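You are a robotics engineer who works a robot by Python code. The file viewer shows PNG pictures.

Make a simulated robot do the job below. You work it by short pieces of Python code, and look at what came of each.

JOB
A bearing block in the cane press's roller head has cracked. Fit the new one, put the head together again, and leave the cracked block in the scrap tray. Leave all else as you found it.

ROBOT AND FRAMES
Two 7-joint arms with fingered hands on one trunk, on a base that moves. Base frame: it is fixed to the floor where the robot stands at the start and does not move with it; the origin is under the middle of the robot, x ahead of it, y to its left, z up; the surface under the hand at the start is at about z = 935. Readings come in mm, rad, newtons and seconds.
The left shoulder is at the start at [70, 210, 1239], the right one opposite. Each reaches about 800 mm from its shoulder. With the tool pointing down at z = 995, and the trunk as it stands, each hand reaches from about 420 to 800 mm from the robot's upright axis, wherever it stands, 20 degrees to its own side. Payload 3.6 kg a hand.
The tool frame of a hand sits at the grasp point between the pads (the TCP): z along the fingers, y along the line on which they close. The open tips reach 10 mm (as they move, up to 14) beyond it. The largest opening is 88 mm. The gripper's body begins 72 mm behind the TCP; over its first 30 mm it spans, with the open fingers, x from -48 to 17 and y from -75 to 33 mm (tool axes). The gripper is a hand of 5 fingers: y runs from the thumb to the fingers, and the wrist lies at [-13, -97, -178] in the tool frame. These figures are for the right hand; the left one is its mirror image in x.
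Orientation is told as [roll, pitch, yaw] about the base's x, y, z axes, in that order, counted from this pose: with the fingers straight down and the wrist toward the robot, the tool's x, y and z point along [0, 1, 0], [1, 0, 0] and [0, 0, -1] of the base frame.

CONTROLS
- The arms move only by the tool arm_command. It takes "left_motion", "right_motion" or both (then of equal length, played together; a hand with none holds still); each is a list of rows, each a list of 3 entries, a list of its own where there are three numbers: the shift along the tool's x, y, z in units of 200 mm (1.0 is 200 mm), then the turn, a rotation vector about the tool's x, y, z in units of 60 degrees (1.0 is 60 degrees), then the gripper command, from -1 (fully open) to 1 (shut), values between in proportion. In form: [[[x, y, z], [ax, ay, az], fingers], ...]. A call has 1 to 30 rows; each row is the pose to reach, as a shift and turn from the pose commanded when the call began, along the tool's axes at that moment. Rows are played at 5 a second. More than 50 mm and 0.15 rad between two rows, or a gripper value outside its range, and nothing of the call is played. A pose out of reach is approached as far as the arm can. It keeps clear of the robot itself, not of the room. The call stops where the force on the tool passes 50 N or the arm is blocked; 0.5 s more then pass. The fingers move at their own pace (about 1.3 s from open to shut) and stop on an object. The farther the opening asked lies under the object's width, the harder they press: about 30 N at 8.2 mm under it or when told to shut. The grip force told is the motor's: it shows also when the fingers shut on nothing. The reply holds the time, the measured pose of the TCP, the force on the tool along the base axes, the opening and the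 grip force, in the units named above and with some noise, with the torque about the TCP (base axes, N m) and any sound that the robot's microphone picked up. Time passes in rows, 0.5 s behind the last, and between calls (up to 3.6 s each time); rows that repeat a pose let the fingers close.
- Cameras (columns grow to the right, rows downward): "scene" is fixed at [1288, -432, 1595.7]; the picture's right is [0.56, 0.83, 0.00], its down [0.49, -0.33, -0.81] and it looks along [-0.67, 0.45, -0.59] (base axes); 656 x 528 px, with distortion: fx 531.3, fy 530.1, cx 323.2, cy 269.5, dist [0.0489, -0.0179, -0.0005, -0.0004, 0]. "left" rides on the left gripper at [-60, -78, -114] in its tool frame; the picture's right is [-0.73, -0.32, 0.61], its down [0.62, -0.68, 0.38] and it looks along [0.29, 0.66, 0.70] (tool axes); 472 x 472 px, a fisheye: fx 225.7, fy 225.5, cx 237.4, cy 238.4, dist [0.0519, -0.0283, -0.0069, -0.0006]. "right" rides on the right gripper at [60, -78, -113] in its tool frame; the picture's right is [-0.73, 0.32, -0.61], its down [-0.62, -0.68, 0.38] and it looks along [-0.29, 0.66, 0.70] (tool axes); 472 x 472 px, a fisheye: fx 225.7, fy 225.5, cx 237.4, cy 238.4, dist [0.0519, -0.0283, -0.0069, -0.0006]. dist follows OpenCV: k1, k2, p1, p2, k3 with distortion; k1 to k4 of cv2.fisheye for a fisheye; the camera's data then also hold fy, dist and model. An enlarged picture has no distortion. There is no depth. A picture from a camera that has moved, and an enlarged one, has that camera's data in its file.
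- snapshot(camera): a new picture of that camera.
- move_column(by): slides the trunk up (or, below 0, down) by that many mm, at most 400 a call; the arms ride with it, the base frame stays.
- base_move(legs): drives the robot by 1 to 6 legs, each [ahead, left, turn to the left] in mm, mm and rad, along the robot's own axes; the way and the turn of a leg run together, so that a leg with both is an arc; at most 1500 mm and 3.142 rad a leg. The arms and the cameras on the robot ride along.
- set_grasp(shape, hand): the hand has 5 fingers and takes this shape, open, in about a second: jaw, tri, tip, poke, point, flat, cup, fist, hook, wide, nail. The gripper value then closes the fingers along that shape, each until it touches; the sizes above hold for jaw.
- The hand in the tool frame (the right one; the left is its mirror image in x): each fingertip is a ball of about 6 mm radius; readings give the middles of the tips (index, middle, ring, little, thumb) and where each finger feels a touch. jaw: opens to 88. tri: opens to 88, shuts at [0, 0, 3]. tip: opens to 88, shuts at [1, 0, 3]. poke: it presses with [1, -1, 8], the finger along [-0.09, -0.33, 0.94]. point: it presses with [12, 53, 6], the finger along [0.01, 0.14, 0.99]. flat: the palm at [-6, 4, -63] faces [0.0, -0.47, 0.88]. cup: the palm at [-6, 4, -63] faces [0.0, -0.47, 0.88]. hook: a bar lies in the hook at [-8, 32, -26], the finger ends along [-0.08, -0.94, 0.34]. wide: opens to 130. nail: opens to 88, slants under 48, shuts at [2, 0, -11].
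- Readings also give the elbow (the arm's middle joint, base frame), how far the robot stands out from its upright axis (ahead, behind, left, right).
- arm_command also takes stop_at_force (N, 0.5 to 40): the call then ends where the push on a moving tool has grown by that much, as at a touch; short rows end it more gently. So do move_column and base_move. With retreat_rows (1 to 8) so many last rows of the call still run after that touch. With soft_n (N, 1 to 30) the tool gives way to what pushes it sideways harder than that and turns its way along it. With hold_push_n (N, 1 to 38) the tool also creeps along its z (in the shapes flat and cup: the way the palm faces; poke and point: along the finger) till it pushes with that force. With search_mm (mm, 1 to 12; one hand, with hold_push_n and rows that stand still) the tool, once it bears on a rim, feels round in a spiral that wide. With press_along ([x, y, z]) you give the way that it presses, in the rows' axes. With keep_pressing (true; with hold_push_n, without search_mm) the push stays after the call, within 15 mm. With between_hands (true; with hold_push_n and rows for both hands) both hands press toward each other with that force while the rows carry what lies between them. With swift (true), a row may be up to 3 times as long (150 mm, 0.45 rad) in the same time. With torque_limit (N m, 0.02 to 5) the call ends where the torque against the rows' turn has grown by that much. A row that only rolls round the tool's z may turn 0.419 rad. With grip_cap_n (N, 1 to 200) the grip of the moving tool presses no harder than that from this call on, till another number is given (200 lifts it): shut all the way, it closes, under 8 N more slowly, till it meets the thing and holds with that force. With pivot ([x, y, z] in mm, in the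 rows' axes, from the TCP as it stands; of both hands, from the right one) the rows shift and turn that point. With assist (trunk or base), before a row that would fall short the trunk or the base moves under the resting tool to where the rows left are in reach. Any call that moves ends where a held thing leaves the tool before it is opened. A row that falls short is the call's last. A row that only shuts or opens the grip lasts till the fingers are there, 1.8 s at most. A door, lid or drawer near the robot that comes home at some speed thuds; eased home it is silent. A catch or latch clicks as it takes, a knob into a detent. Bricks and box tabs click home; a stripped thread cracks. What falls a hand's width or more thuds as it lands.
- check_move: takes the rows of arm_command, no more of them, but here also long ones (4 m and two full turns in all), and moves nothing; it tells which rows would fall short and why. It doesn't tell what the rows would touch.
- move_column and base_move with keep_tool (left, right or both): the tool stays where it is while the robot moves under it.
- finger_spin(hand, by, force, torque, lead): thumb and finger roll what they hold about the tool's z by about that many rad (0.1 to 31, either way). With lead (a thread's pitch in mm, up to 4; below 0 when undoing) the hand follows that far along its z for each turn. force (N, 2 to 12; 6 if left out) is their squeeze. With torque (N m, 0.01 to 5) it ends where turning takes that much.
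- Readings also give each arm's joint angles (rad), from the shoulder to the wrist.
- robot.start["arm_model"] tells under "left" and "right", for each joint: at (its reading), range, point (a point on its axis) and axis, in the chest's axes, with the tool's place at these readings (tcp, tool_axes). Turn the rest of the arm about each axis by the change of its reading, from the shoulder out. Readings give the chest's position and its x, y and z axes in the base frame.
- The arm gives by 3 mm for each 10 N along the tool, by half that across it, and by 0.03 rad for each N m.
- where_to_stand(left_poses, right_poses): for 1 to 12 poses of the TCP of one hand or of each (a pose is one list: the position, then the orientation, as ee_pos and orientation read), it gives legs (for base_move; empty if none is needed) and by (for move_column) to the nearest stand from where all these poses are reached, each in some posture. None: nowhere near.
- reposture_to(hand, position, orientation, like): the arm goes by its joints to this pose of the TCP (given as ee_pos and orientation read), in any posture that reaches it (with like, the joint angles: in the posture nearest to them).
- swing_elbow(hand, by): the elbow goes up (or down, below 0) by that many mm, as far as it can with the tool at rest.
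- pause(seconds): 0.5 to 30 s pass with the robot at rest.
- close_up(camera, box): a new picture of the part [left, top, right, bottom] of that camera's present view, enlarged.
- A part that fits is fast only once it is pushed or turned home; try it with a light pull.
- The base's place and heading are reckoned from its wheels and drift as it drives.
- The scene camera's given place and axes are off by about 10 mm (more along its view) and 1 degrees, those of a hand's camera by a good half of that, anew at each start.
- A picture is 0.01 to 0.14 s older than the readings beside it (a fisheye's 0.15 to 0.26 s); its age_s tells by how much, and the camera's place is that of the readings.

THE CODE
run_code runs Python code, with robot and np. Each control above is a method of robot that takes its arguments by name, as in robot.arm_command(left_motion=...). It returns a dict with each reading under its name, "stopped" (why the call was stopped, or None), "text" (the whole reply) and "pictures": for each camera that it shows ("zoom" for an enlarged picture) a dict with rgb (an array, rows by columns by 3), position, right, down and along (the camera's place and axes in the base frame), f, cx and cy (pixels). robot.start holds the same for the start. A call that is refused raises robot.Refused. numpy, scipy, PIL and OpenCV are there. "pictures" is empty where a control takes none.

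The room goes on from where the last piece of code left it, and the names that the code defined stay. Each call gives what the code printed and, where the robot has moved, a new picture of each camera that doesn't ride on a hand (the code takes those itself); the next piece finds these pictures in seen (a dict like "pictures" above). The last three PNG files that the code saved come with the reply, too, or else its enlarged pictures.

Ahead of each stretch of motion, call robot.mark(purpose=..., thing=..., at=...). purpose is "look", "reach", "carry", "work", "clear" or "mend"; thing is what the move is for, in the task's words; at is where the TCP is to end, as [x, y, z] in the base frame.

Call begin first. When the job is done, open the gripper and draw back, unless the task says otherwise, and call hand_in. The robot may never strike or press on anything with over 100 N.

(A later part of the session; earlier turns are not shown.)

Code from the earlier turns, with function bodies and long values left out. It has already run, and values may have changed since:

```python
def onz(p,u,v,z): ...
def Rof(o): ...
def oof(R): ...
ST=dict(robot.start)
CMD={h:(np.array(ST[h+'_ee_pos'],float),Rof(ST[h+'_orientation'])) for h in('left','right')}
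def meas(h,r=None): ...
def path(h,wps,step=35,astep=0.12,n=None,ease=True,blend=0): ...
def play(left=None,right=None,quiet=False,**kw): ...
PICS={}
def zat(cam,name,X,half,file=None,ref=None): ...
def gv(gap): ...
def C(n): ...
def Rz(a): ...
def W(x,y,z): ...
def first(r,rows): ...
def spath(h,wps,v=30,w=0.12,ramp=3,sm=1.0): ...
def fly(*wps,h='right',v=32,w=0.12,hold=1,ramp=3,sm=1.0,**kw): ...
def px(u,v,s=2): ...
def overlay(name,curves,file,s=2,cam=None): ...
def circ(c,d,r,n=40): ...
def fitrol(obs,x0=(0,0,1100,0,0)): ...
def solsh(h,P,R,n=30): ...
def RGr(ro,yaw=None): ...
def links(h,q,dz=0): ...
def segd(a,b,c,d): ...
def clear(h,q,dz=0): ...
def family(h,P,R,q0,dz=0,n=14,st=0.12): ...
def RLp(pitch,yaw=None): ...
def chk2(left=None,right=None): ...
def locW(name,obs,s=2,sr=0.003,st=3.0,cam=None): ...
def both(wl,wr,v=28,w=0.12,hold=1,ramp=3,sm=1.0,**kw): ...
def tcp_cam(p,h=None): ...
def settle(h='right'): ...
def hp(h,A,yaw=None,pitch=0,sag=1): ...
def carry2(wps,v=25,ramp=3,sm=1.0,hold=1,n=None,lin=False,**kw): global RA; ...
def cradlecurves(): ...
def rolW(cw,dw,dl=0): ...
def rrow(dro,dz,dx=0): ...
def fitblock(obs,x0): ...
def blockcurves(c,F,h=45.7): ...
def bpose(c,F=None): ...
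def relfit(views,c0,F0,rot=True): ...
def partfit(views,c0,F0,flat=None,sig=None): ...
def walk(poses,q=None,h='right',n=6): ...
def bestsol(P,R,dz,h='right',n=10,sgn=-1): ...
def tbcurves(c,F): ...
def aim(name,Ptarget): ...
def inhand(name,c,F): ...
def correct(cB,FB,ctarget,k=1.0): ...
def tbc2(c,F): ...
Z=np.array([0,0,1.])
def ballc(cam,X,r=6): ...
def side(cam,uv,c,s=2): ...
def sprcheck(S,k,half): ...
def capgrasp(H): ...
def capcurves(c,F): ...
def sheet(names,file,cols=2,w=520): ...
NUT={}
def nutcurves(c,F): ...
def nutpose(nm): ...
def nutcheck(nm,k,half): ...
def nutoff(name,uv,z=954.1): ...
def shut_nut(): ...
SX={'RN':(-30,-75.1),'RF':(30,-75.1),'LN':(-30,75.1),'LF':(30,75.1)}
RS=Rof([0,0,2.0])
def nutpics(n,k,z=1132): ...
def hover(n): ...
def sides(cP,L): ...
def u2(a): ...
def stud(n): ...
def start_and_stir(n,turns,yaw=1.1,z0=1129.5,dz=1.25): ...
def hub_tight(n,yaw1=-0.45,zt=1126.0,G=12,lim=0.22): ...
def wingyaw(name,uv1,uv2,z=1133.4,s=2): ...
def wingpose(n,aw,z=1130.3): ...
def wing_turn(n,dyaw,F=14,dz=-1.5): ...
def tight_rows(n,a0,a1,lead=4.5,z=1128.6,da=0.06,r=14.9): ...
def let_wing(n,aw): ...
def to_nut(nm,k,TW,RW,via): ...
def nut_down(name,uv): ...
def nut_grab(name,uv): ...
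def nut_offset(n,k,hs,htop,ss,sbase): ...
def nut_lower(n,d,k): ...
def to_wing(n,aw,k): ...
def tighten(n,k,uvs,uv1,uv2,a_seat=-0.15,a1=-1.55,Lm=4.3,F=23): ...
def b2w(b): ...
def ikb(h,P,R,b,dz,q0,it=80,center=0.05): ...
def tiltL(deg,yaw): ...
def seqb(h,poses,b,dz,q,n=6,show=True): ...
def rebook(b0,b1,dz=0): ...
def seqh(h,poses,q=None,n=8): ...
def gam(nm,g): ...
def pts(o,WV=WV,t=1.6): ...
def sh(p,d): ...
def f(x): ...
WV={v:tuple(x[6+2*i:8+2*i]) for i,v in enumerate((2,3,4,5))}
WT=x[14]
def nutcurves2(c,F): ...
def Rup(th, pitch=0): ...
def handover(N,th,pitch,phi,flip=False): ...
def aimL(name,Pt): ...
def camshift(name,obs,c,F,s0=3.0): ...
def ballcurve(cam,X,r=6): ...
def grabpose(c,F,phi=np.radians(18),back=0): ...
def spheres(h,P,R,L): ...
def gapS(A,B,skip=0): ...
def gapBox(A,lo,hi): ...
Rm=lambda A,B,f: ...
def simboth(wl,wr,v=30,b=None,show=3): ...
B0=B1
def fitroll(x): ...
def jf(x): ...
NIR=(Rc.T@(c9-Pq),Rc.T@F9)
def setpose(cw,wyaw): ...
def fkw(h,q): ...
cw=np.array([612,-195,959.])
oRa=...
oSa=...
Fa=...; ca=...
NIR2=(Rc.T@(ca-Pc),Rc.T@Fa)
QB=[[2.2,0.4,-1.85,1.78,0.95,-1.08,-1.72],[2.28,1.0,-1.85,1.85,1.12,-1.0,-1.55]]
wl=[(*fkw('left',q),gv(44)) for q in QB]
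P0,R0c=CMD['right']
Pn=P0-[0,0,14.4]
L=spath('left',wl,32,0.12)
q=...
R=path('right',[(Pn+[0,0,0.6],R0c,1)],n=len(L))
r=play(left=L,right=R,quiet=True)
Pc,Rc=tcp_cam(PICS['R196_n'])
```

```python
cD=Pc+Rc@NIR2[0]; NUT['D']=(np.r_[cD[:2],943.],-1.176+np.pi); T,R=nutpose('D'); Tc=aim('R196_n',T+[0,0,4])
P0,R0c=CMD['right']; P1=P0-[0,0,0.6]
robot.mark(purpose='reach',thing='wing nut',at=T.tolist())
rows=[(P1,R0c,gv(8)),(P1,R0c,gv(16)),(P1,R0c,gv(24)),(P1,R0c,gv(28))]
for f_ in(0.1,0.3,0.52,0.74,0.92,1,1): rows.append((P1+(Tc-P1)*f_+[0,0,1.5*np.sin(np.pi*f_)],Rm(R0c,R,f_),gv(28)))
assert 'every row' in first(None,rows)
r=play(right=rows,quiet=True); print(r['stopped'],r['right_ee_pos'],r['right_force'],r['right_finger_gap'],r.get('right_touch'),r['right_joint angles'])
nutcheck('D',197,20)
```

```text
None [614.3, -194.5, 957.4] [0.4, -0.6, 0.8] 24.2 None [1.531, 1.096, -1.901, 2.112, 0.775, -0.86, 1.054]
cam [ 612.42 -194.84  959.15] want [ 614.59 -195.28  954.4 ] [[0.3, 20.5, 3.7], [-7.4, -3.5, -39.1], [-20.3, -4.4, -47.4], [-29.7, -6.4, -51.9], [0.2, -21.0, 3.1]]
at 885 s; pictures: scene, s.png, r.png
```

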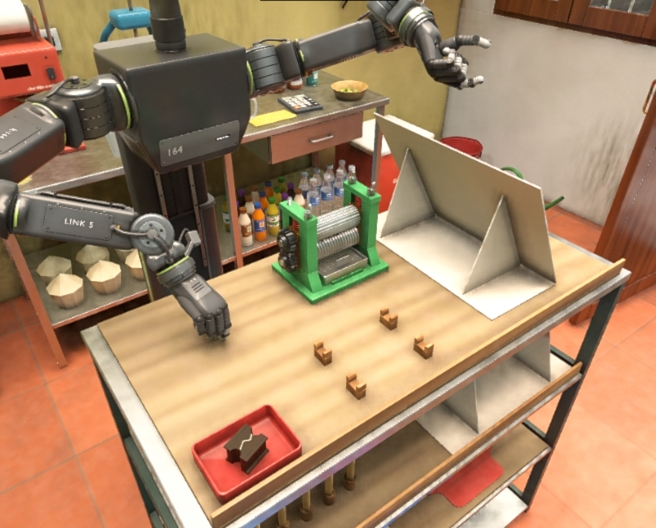

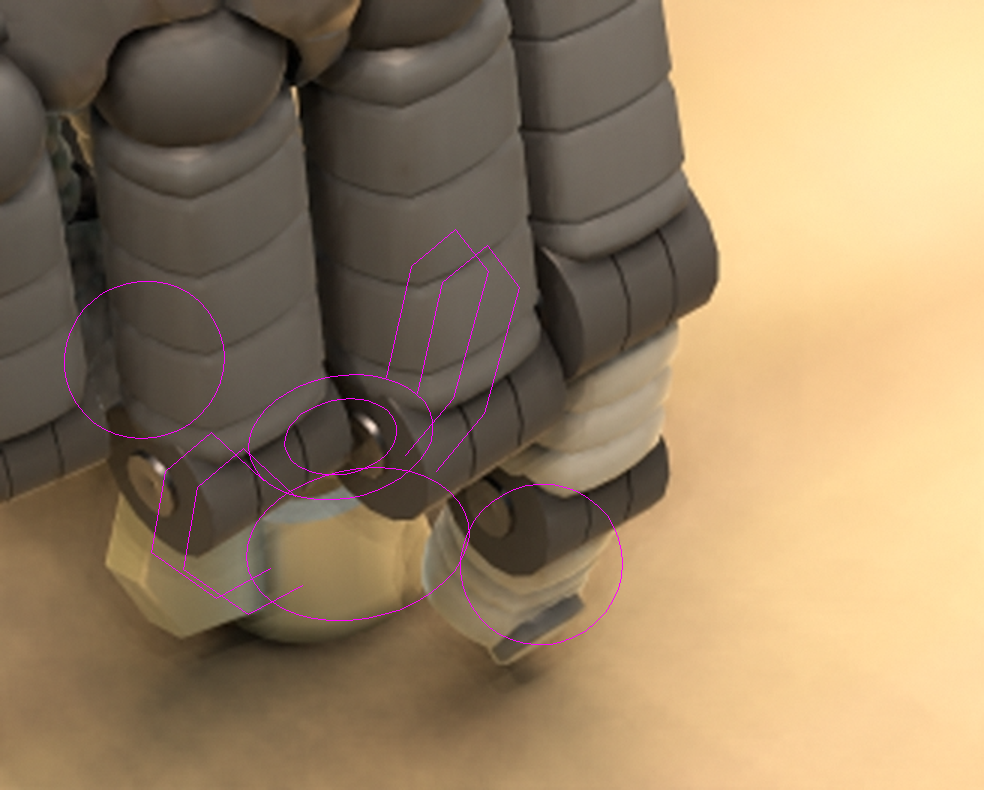

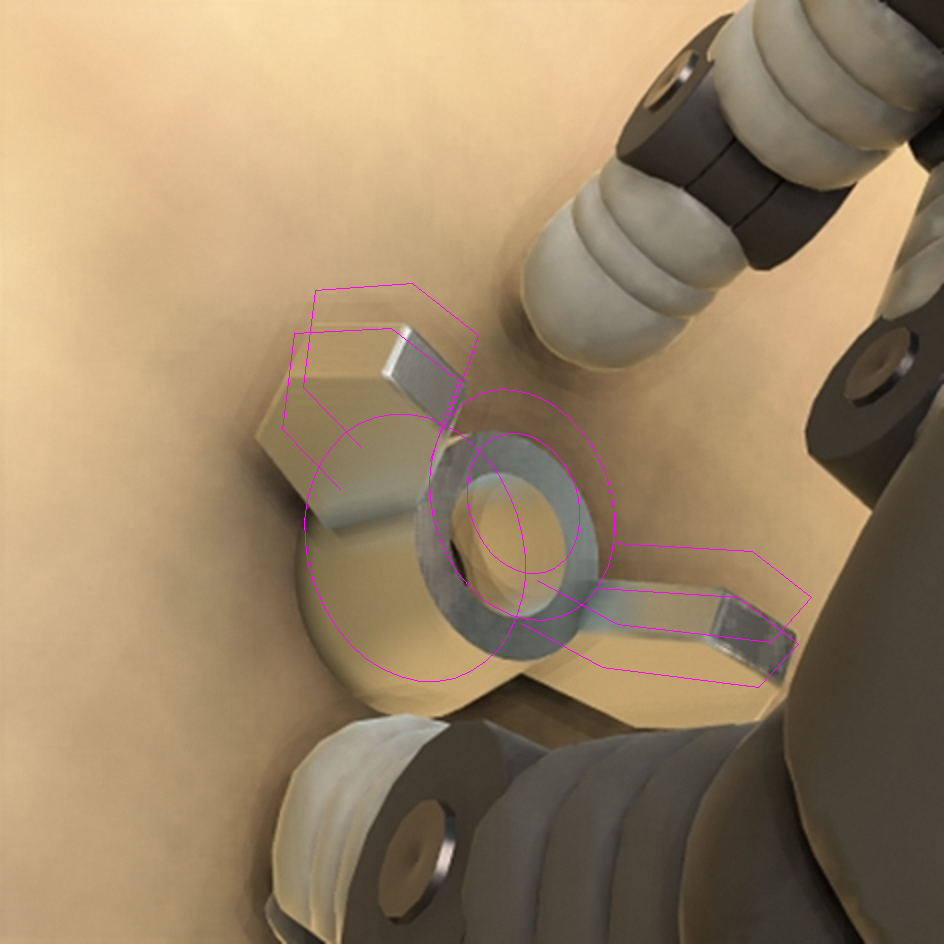

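```python
print(wingyaw('R197_t',(397,351),(788,657),962.5),oof(CMD['right'][1]))
r=nut_down('R197_t',(508,546)); print(r.get('right_touch'),r['right_fingertips'])
nutcheck('D',198,16.5)
```

```text
1.9585740670335632 [-0.    0.    0.39]
[-2.59 -0.11  5.06]
t=886.1 stopped=None
 right pos [615.9, -197.1, 954.1] ori [-0.004, 0.001, 0.391] F [-0.1, -0.2, 4.4] T [0.02, -0.02, 0.04] gap 21.6 gf 0.2
 right_touch: [[2.7, 17.5, 10.4], None, None, None, [3.0, -18.7, 9.5]]
 right joints allow a turn about the tool's z of: [2.269, -0.524]
 stops so far: 1, the hardest at 58 N
[[2.7, 17.5, 10.4], None, None, None, [3.0, -18.7, 9.5]] [[0.2, 16.6, 3.1], [-7.6, -3.7, -40.6], [-20.1, -6.1, -46.4], [-30.4, -6.2, -51.0], [-0.1, -15.9, 1.9]]
cam [ 615.8  -197.72  953.57] want [ 614.59 -195.28  954.4 ] [[0.2, 16.6, 3.1], [-7.6, -3.7, -40.6], [-20.1, -6.1, -46.4], [-30.4, -6.2, -51.0], [-0.1, -15.9, 1.9]]
at 886 s; pictures: scene, s.png, r.png
```

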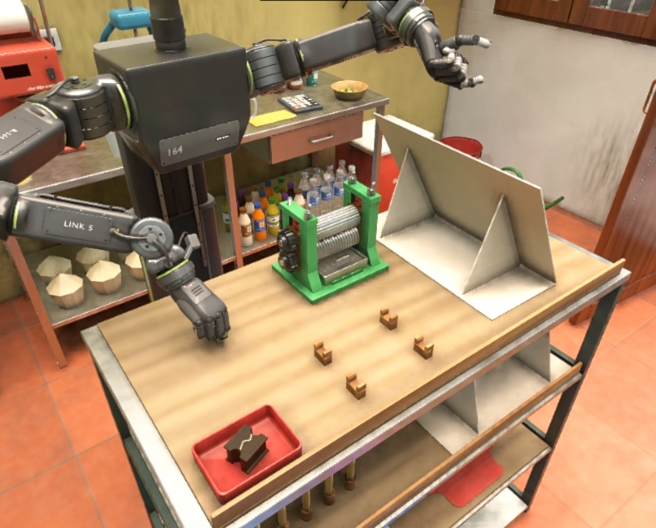

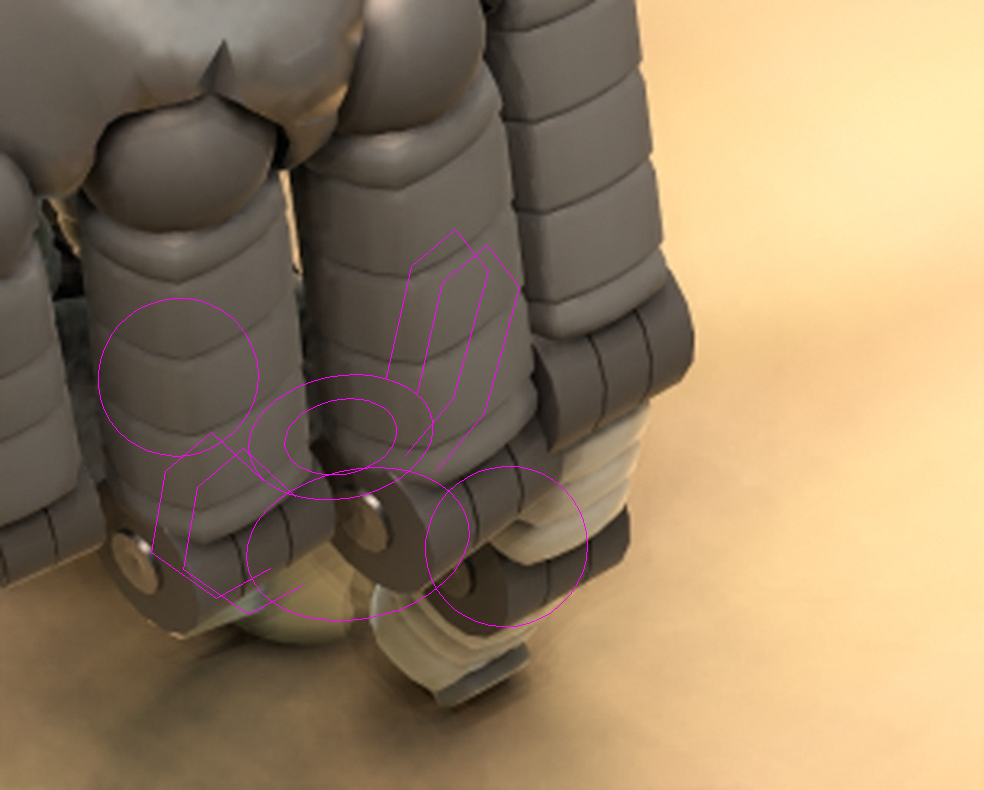

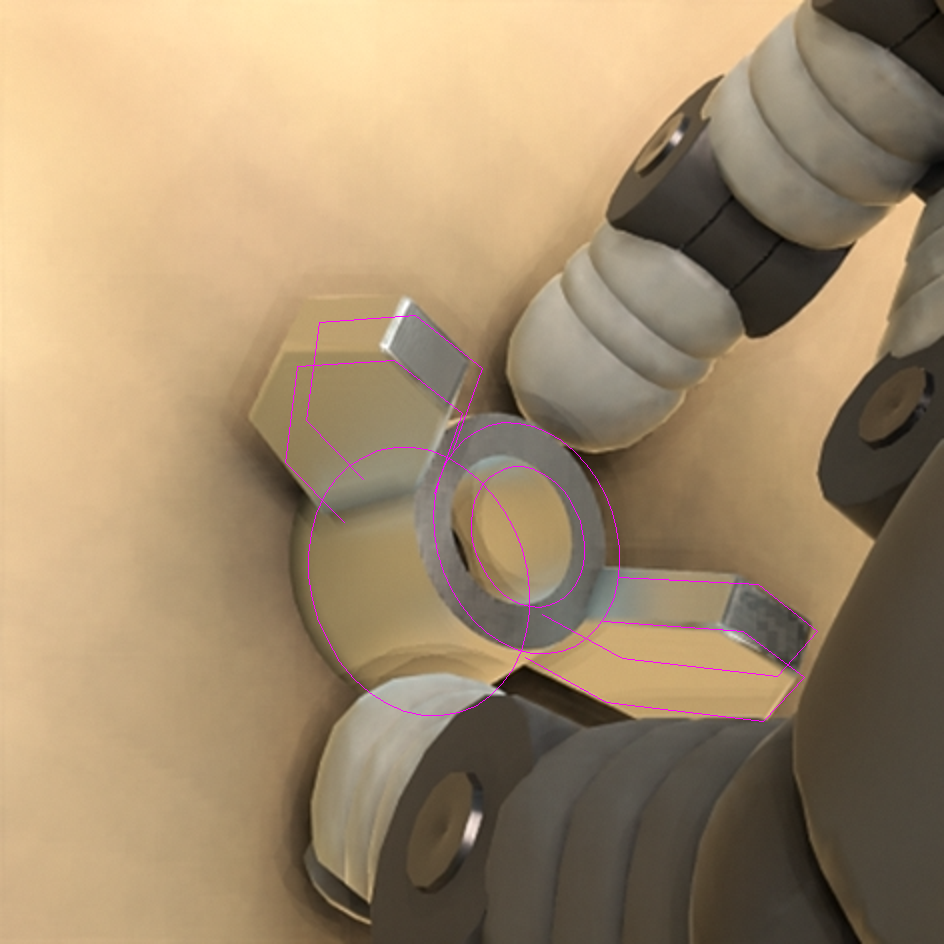

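```python
o,X,Rc=nutoff('R198_t',(511,530),tcp_cam(PICS['R198_t'])[0][2]+0.6); print(o,X)
P0,R0c=CMD['right']; Pn=P0+Rc@np.r_[o[0]+0.3,o[1],0]+[0,0,0.8]
r=play(right=[(Pn,R0c,gv(21)),(Pn,R0c,gv(17)),(Pn,R0c,1),(Pn,R0c,1),(Pn,R0c,1),(Pn,R0c,1)],grip_cap_n=4.5); print(r['right_fingertips'],r['right_joint angles'])
nutcheck('D',199,12)
```

```text
[ 1.68 -1.01 -0.61] [ 614.03 -196.09  954.17]
t=887.8 stopped=None
 right pos [612.5, -195.9, 954.1] ori [-0.004, 0.001, 0.391] F [0.2, 0.4, -0.3] T [-0.02, -0.04, 0.0] gap 16.4 gf 3.0
 left_mean force: [-0.03, -0.18, 0.09]
 right_mean force: [0.32, -0.06, 0.72]
 right_touch: [[2.0, 8.0, 3.7], None, None, None, [0.8, -8.5, 2.7]]
 right joints allow a turn about the tool's z of: [2.269, -0.524]
 stops so far: 1, the hardest at 58 N
[[0.8, 12.5, 2.5], [-7.9, -3.9, -45.0], [-21.8, -4.4, -51.7], [-30.3, -5.9, -55.4], [-0.1, -12.6, 1.2]] [1.517, 1.096, -1.902, 2.105, 0.763, -0.852, 1.056]
cam [ 613.17 -197.05  953.62] want [ 614.59 -195.28  954.4 ] [[0.8, 12.5, 2.5], [-7.9, -3.9, -45.0], [-21.8, -4.4, -51.7], [-30.3, -5.9, -55.4], [-0.1, -12.6, 1.2]]
at 888 s; pictures: scene, s.png, r.png
```

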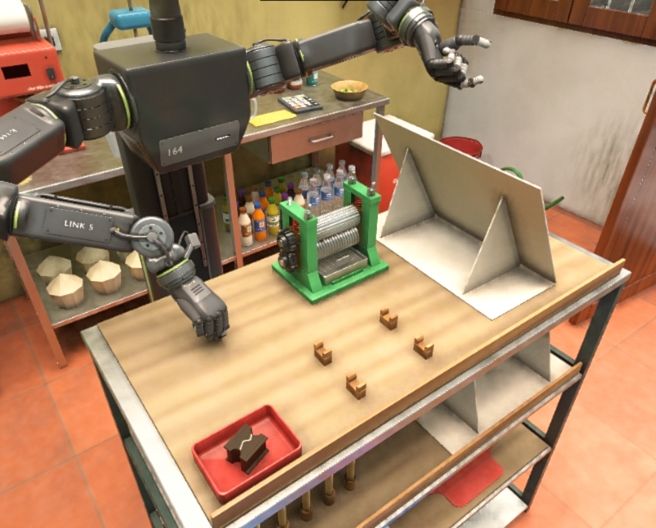

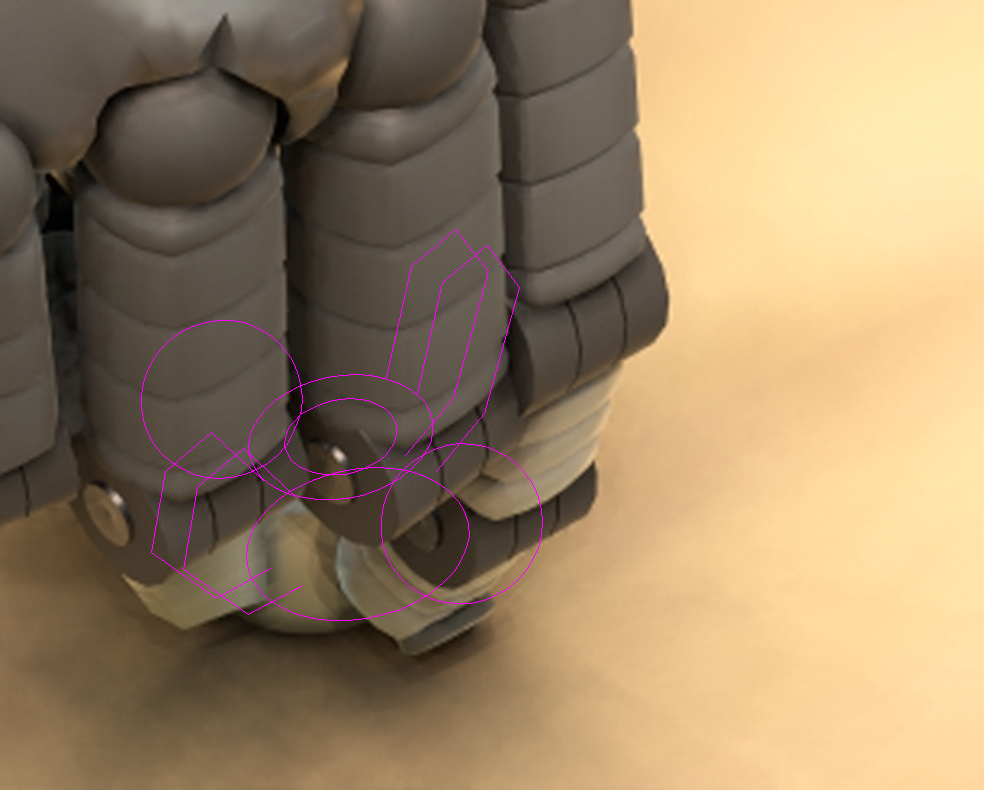

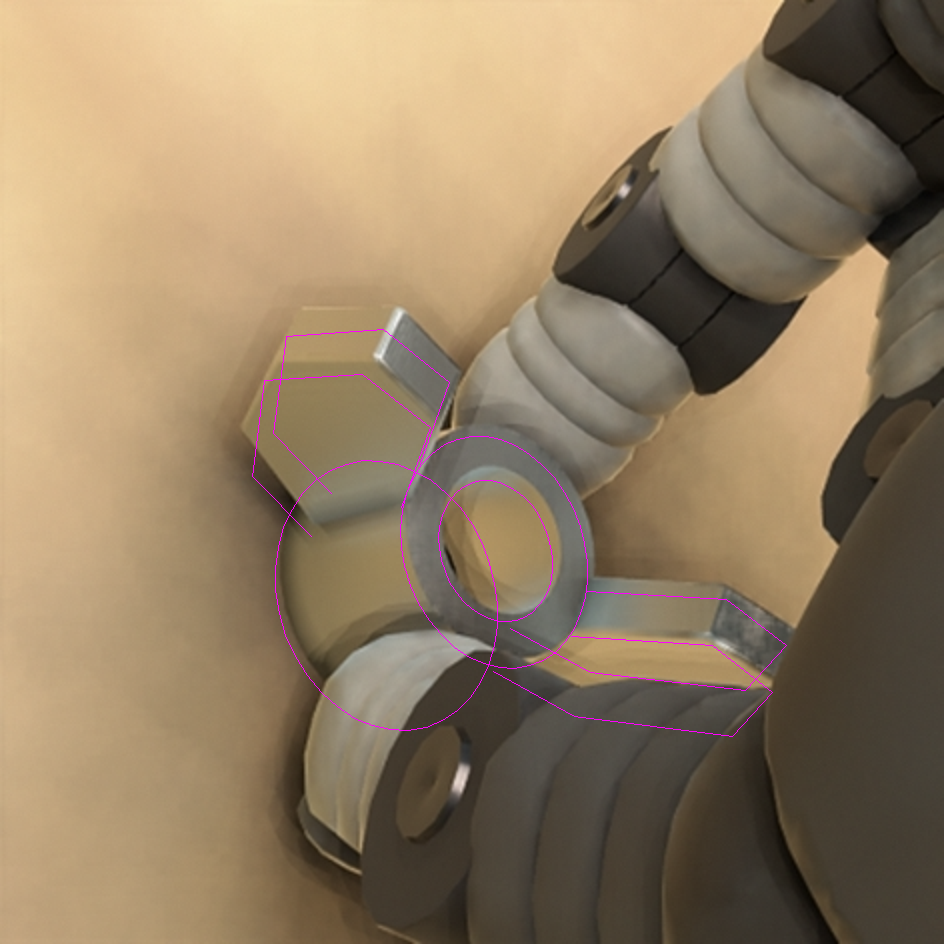

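```python
zat('right','R199_p',W(0,-75,1100),60)
cv=[circ(W(*SX[n],1128.6),Z,4) for n in('RN','RF')]+[[W(x_,y_,z_) for x_,y_,z_ in((-42,-86.4,1000),(-42,-86.4,1113.5),(42,-86.4,1113.5),(42,-86.4,1000))]]
overlay('R199_p',cv,'a.png')
```

```text
at 888 s; pictures: a.png
```

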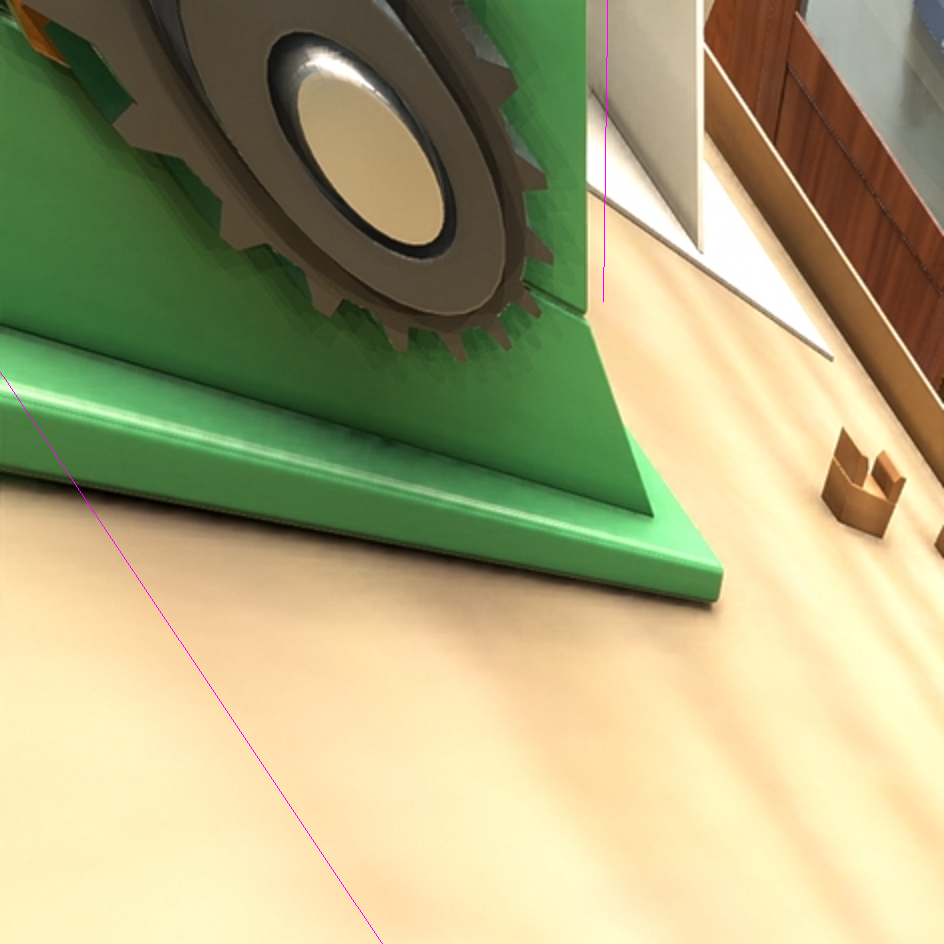

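```python
P0,R0c=CMD['right']; Pc=tcp_cam(PICS['R199_t'])[0]; Pm=meas('right')[0]; CMD['right']=(0.6*Pc+0.4*Pm,R0c); print(CMD['right'][0]-P0); P0=CMD['right'][0]
H=hover('RN'); print(H)
robot.mark(purpose='carry',thing='wing nut',at=H.tolist())
wr=[(P0+[0,0,30],R0c),((580,-130,1100),Rof([0,0,1.25])),(H+[4,-35,16],Rof([0,0,1.85])),(H+[0,0,9],RS),(H+[0,0,1],RS)]
seqh('right',[(str(i),np.array(w[0],float),w[1]) for i,w in enumerate(wr)])
r=fly(*wr,v=26,hold=1); print(r['right_fingertips'],r['right_joint angles'],r['right_elbow'])
nutpics('RN',200); print(tcp_cam(PICS['R200_t'])[0])
```

```text
[-0.11 -1.45 -0.75]
[ 536.8    15.71 1142.7 ]
  now [ 1.17  1.11 -1.5   2.1   0.77 -0.96  0.9 ] 0.0 0.41 [ 374. -488. 1185.] [ 528. -246. 1132.]
  0 [ 1.19  1.13 -1.42  2.13  0.85 -1.02  0.86] 0.0 0.38 [ 372. -491. 1192.] [ 528. -246. 1162.]
  1 [ 1.51  1.03 -1.4   2.04  1.7  -1.06 -0.17] 0.0 0.36 [ 406. -471. 1241.] [ 561. -226. 1278.]
  2 [ 1.72  0.65 -1.48  1.82  2.09 -1.17 -0.6 ] 0.0 0.24 [ 473. -377. 1289.] [ 580. -109. 1336.]
  3 [ 1.72  0.51 -1.51  1.72  2.14 -1.19 -0.74] 0.0 0.22 [ 488. -339. 1291.] [ 589.  -67. 1329.]
  4 [ 1.71  0.52 -1.51  1.72  2.13 -1.18 -0.74] 0.0 0.22 [ 489. -340. 1287.] [ 589.  -67. 1321.]
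t=892.6 stopped=None
 right pos [538.5, 18.9, 1142.8] ori [-0.001, 0.003, 2.0] F [-0.1, 0.6, 0.6] T [-0.01, 0.02, -0.01] gap 10.5 gf 3.2
 right_touch: [[0.4, 6.7, 4.1], None, None, None, [1.0, -7.1, 3.0]]
 right joints allow a turn about the tool's z of: [3.142, -0.698]
 stops so far: 1, the hardest at 58 N
[[0.8, 12.3, 3.1], [-7.9, -3.9, -45.0], [-20.8, -4.0, -51.4], [-30.9, -5.5, -57.2], [0.9, -12.2, 3.2]] [1.751, 0.517, -1.562, 1.728, 2.166, -1.15, -0.761] [487.1, -341.5, 1296.3]
[ 536.51   16.06 1142.73]
at 893 s; pictures: scene, r.png, s.png, l.png
```

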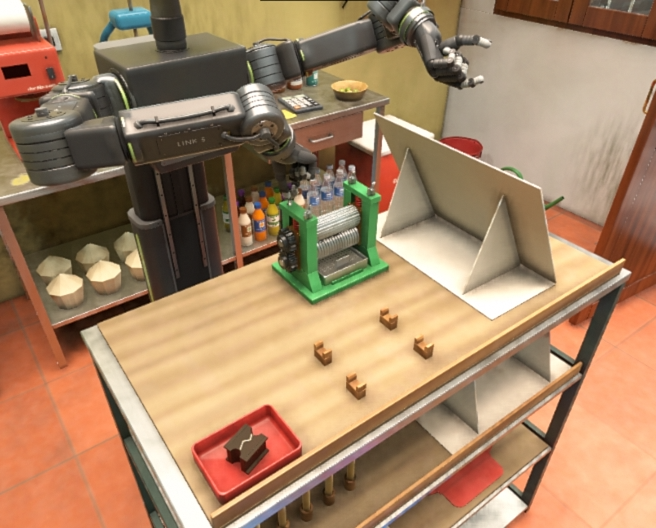

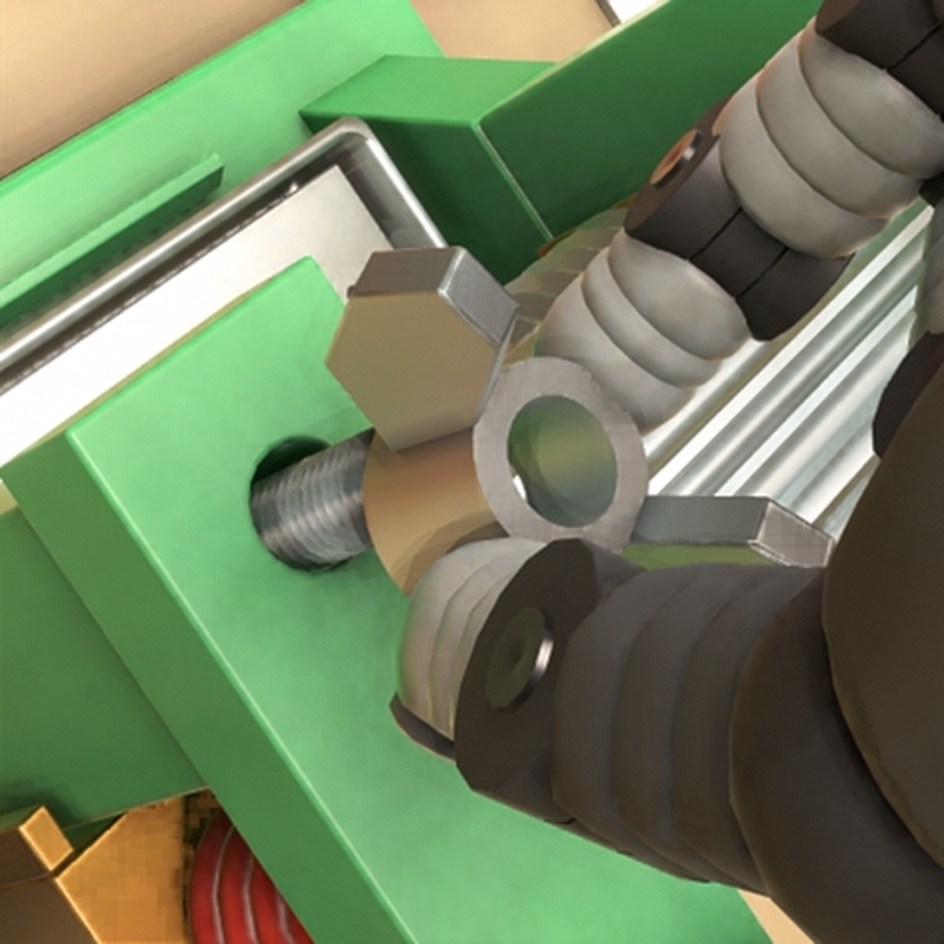

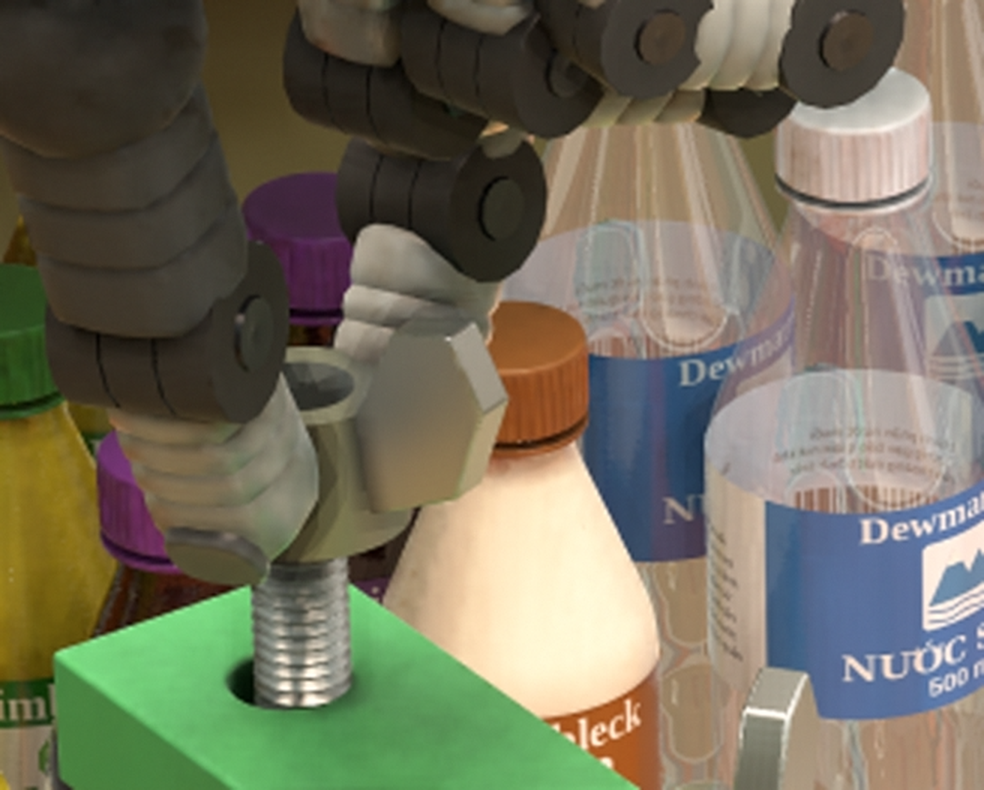

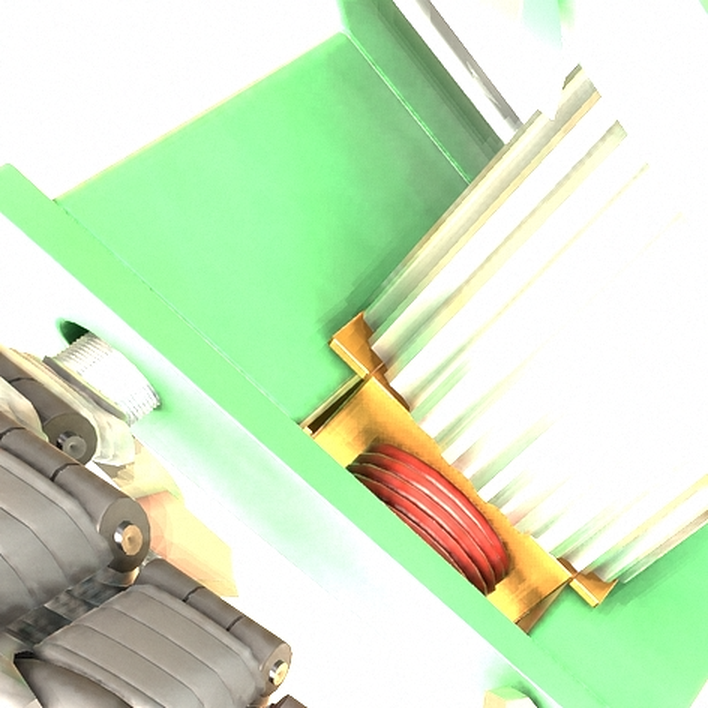

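```python
d=nut_offset('RN',200,[(350,440),(358,551)],(562,461),[(252,620),(351,620)],(413,512))
oRb=[(-1,4,1,(465,247)),(-1,4,-1,(437,291)),(-1,5,1,(520,305)),(-1,5,-1,(500,347)),(-1,3,1,(372,251)),(-1,3,-1,(349,298)),(-1,2,-1,(326,360)),(1,5,1,(768,498)),(1,5,-1,(753,543)),(1,4,1,(835,543))]
oSb=[(1,4,1,(475,322)),(1,4,-1,(452,338)),(1,3,1,(507,398)),(1,3,-1,(484,412)),(1,2,-1,(457,500))]
Pc,Rc=tcp_cam(PICS['R200_t'])
cb,Fb=partfit([(C('R200_t'),2,pts(oRb,WV,WT)+[((0,0,11.1),(562,461))]),(C('S_n200'),1.5,pts(oSb,WV,WT))],Pc-[0,0,11],Rz(2.0-np.pi/2),sig=[0.01,4])
cP=W(*SX['RN'],1128.6); cr=C('R200_t'); print('hand: stud side',[round(side(cr,u,cP)[0],2) for u in [(350,440),(358,551)]],side(cr,(350,440),cP)[1]); cs=C('S_n200'); print('scene',[round(side(cs,u,cP,1.5)[0],2) for u in [(252,620),(351,620)]],side(cs,(252,620),cP,1.5)[1])
overlay('R200_t',nutcurves2(cb,Fb)+[circ(W(*SX['RN'],z),Z,4) for z in(1113.5,1121,1128.6)],'a.png')
```

```text
offset [ 3.15 -1.05] 3.3112912680044193 0.7109229539616515
c [ 535.6   15.3 1131.8] yaw 0.405 F [[0.92, -0.39, -0.04], [0.39, 0.92, 0.01], [0.03, -0.03, 1.0]] rms 1.23 shifts [array([ 0.,  0., -0.]), array([-0.7, -0.3,  1.8])]
hand: stud side [-7.83, -0.4] [ 0.99 -0.16]
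scene [-4.44, 3.43] [0.5  0.87]
at 893 s; pictures: a.png
```

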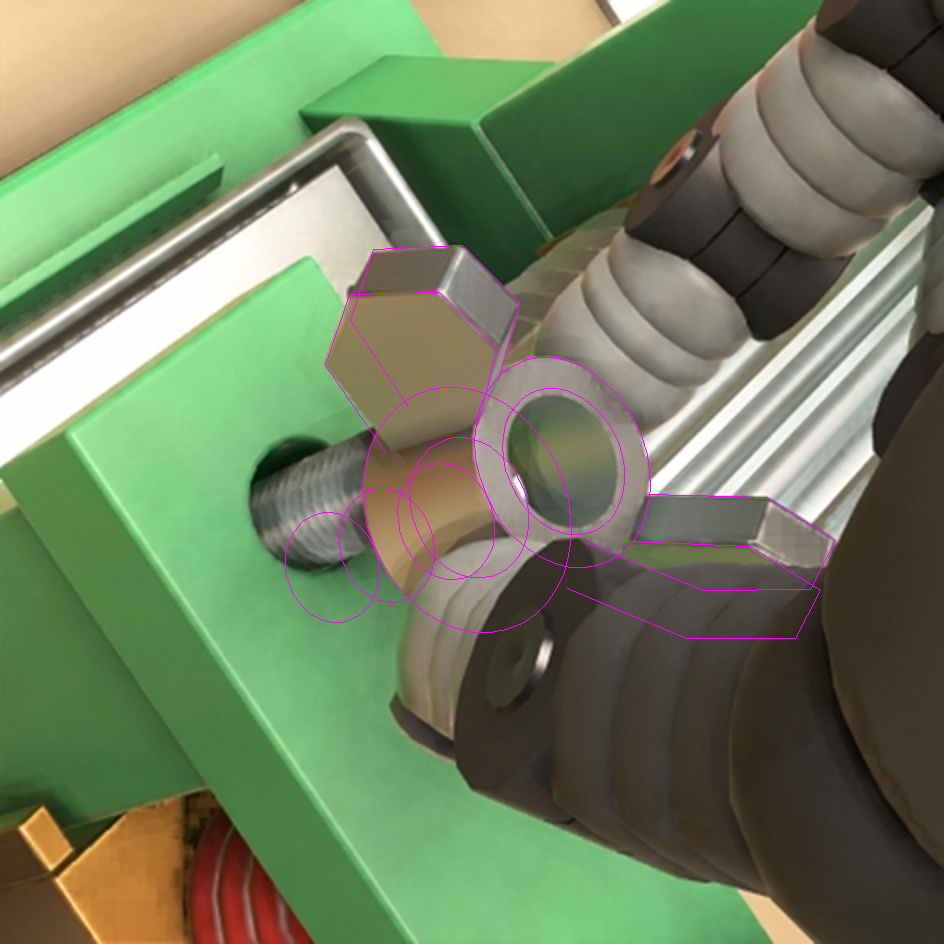

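```python
P0,R0c=CMD['right']; Pn=P0-np.array([3.45,-1.2,0.3])
robot.mark(purpose='work',thing='wing nut',at=(Pn-[0,0,12]).tolist())
r=play(right=[((P0+Pn)/2,R0c,1),(Pn,R0c,1)],quiet=True); print(r['right_finger_gap'],r['right_gripper_force'],r.get('right_touch'))
nutpics('RN',201); print(tcp_cam(PICS['R201_t'])[0]); import os; os.remove('l.png')
```

```text
10.5 2.3 [[1.0, 7.1, 4.2], None, None, None, [1.1, -7.7, 3.1]]
[ 534.3    16.53 1144.06]
at 893 s; pictures: scene, r.png, s.png
```

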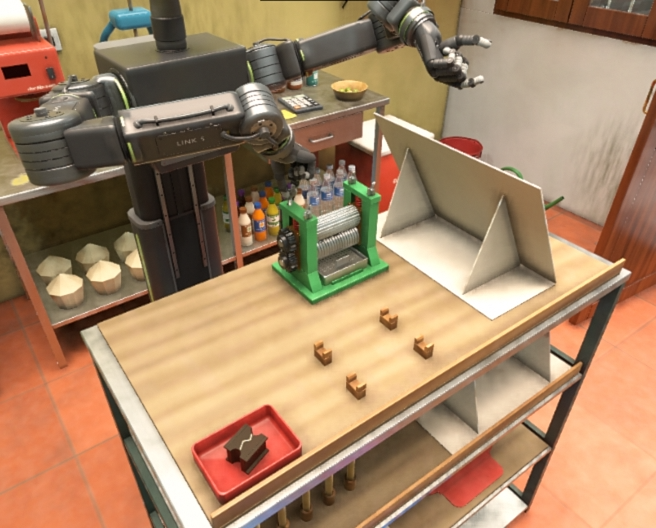

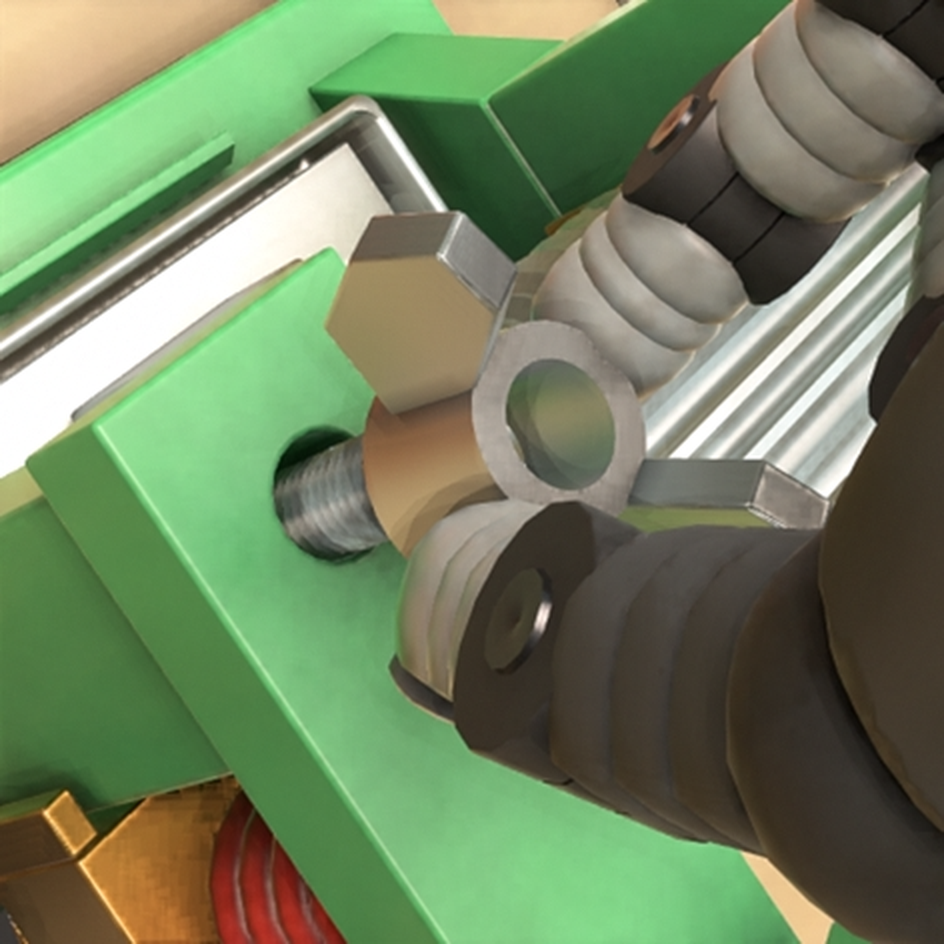

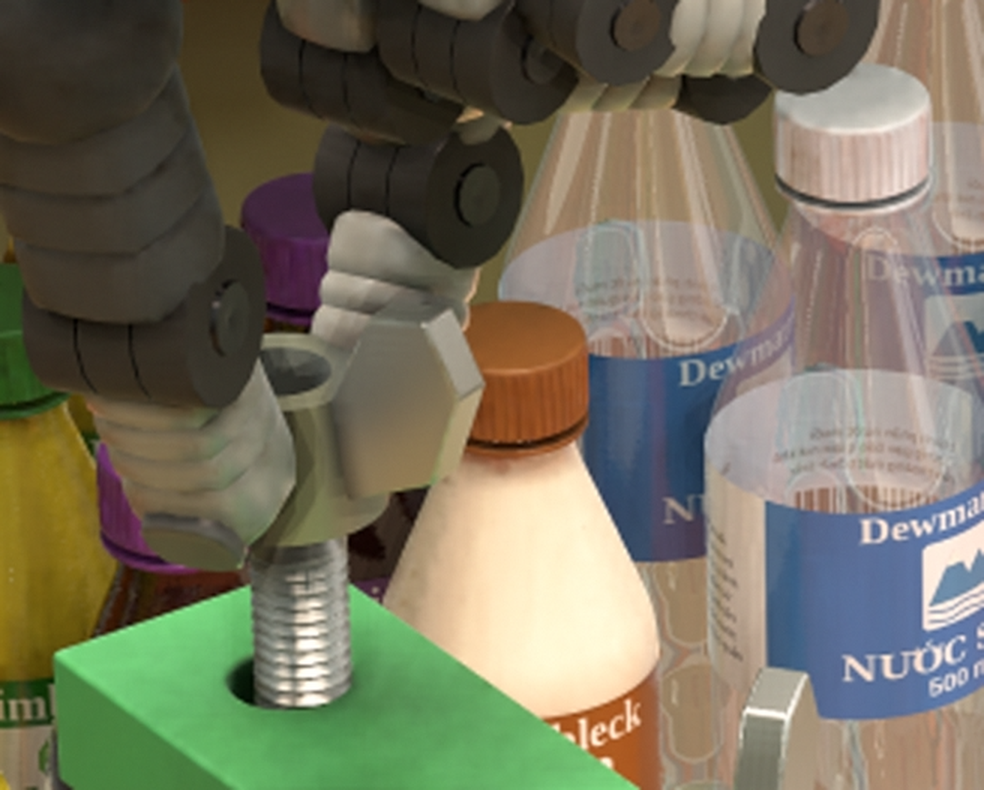

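```python
d=nut_offset('RN',201,[(355,438),(383,544)],(559,424),[(252,620),(351,620)],(390,497))
print(d+[0.3,-0.1,0], CMD['right'][0])
```

```text
offset [ 0.37 -1.46] 0.704546324952033 -1.0696954779665506
[ 0.67 -1.56  0.  ] [ 533.35   16.91 1143.4 ]
at 893 s; pictures: none, as the robot has not moved
```

```python
nut_lower('RN',np.array([0.6,-1.35,0]),202); print(ST['right_fingertips']); os.remove('l.png')
```

```text
t=896.5 stopped=stopped in row 12 (right hand): the force on the tool changed by as much as was asked; the commanded pose now lies on the row's line, as far along as the tool got
 right pos [533.6, 18.8, 1131.2] ori [-0.001, 0.003, 2.0] F [2.2, 0.5, 2.2] T [0.0, 0.03, 0.02] gap 10.4 gf 3.0
 right_touch: [[1.3, 8.4, 3.8], None, None, None, [1.3, -6.6, 2.9]]
 right joints allow a turn about the tool's z of: [3.142, -0.698]
 stops so far: 1, the hardest at 58 N
 stopped in row 12 (right hand): the force on the tool changed by as much as was asked; the commanded pose now lies on the row's line, as far along as the tool got
[ 532.73   17.17 1131.53]
[[0.8, 12.3, 3.1], [-7.9, -3.9, -45.0], [-20.8, -4.0, -51.4], [-30.9, -5.5, -57.2], [0.1, -11.7, 3.4]]
at 896 s; pictures: scene, r.png, s.png
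```

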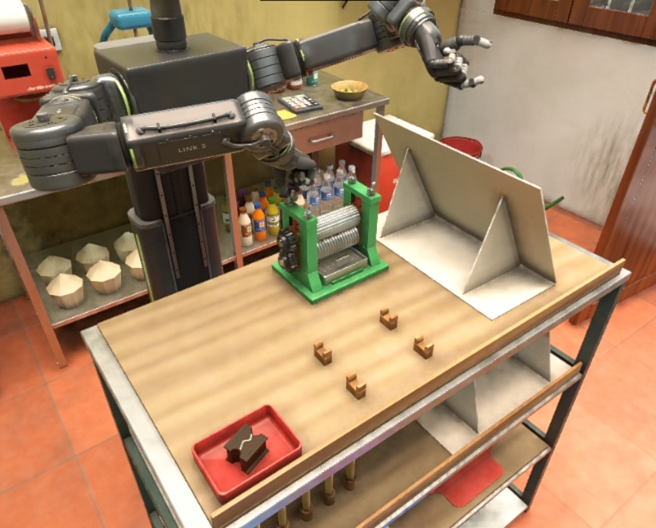

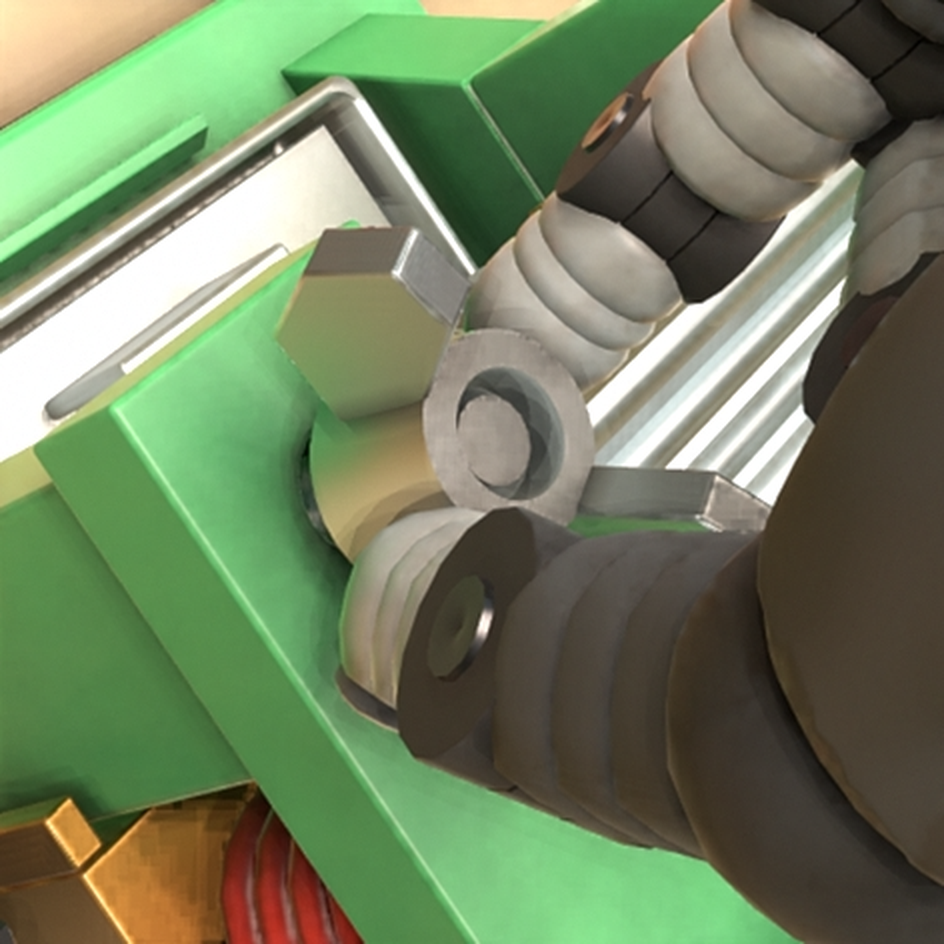

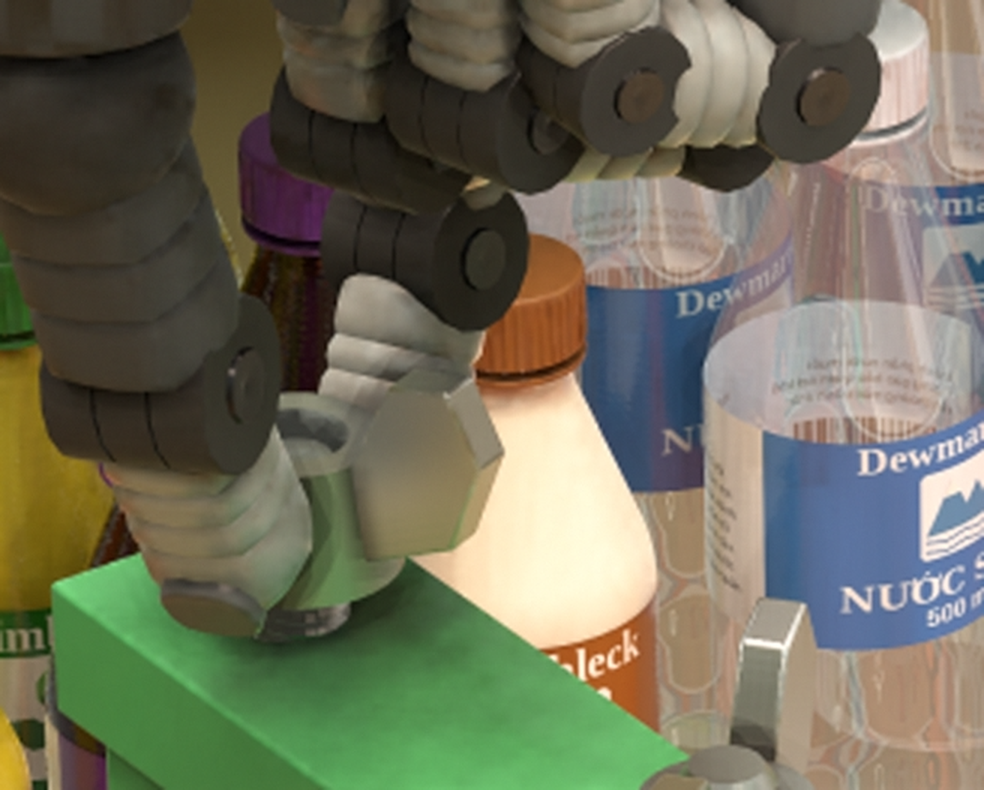

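```python
for k_ in range(168,174): print(k_,tcp_cam(PICS['R%d_t'%k_])[0].round(1),PICS['R%d_t'%k_]['tcp'][0])
sheet(['R170_t','R202_t','R171_t','R172_t'],'a.png',2,520)
Pc,Rc=tcp_cam(PICS['R202_t']); X=onz(C('R202_t'),*px(493,440),1129.2); print(X,W(*SX['RN'],1128.6))
OFF=np.r_[(0.5*X+0.5*(0.6*Pc+0.4*meas('right')[0]+Rc@np.array([0.8,0.5,0]))-W(*SX['RN'],0))[:2],0]; print(OFF)
def stud(n): return W(*SX[n],0)+OFF
```

```text
168 [ 637.4 -305.   954.9] [ 638.4 -304.   955. ]
169 [ 596.8   17.2 1144.5] [ 597.3   19.4 1143.8]
170 [ 596.4   17.5 1131. ] [ 594.8   18.4 1131.6]
171 [ 594.7   -8.6 1127.1] [ 595.    -9.2 1128.2]
172 [ 608.2   17.3 1127.4] [ 608.9   18.5 1128.7]
173 [ 596.4    6.4 1127. ] [ 595.3    5.3 1128.2]
[ 532.48   17.37 1129.2 ] [ 535.89   15.29 1128.6 ]
[-3.58  2.36  0.  ]
at 896 s; pictures: a.png
```

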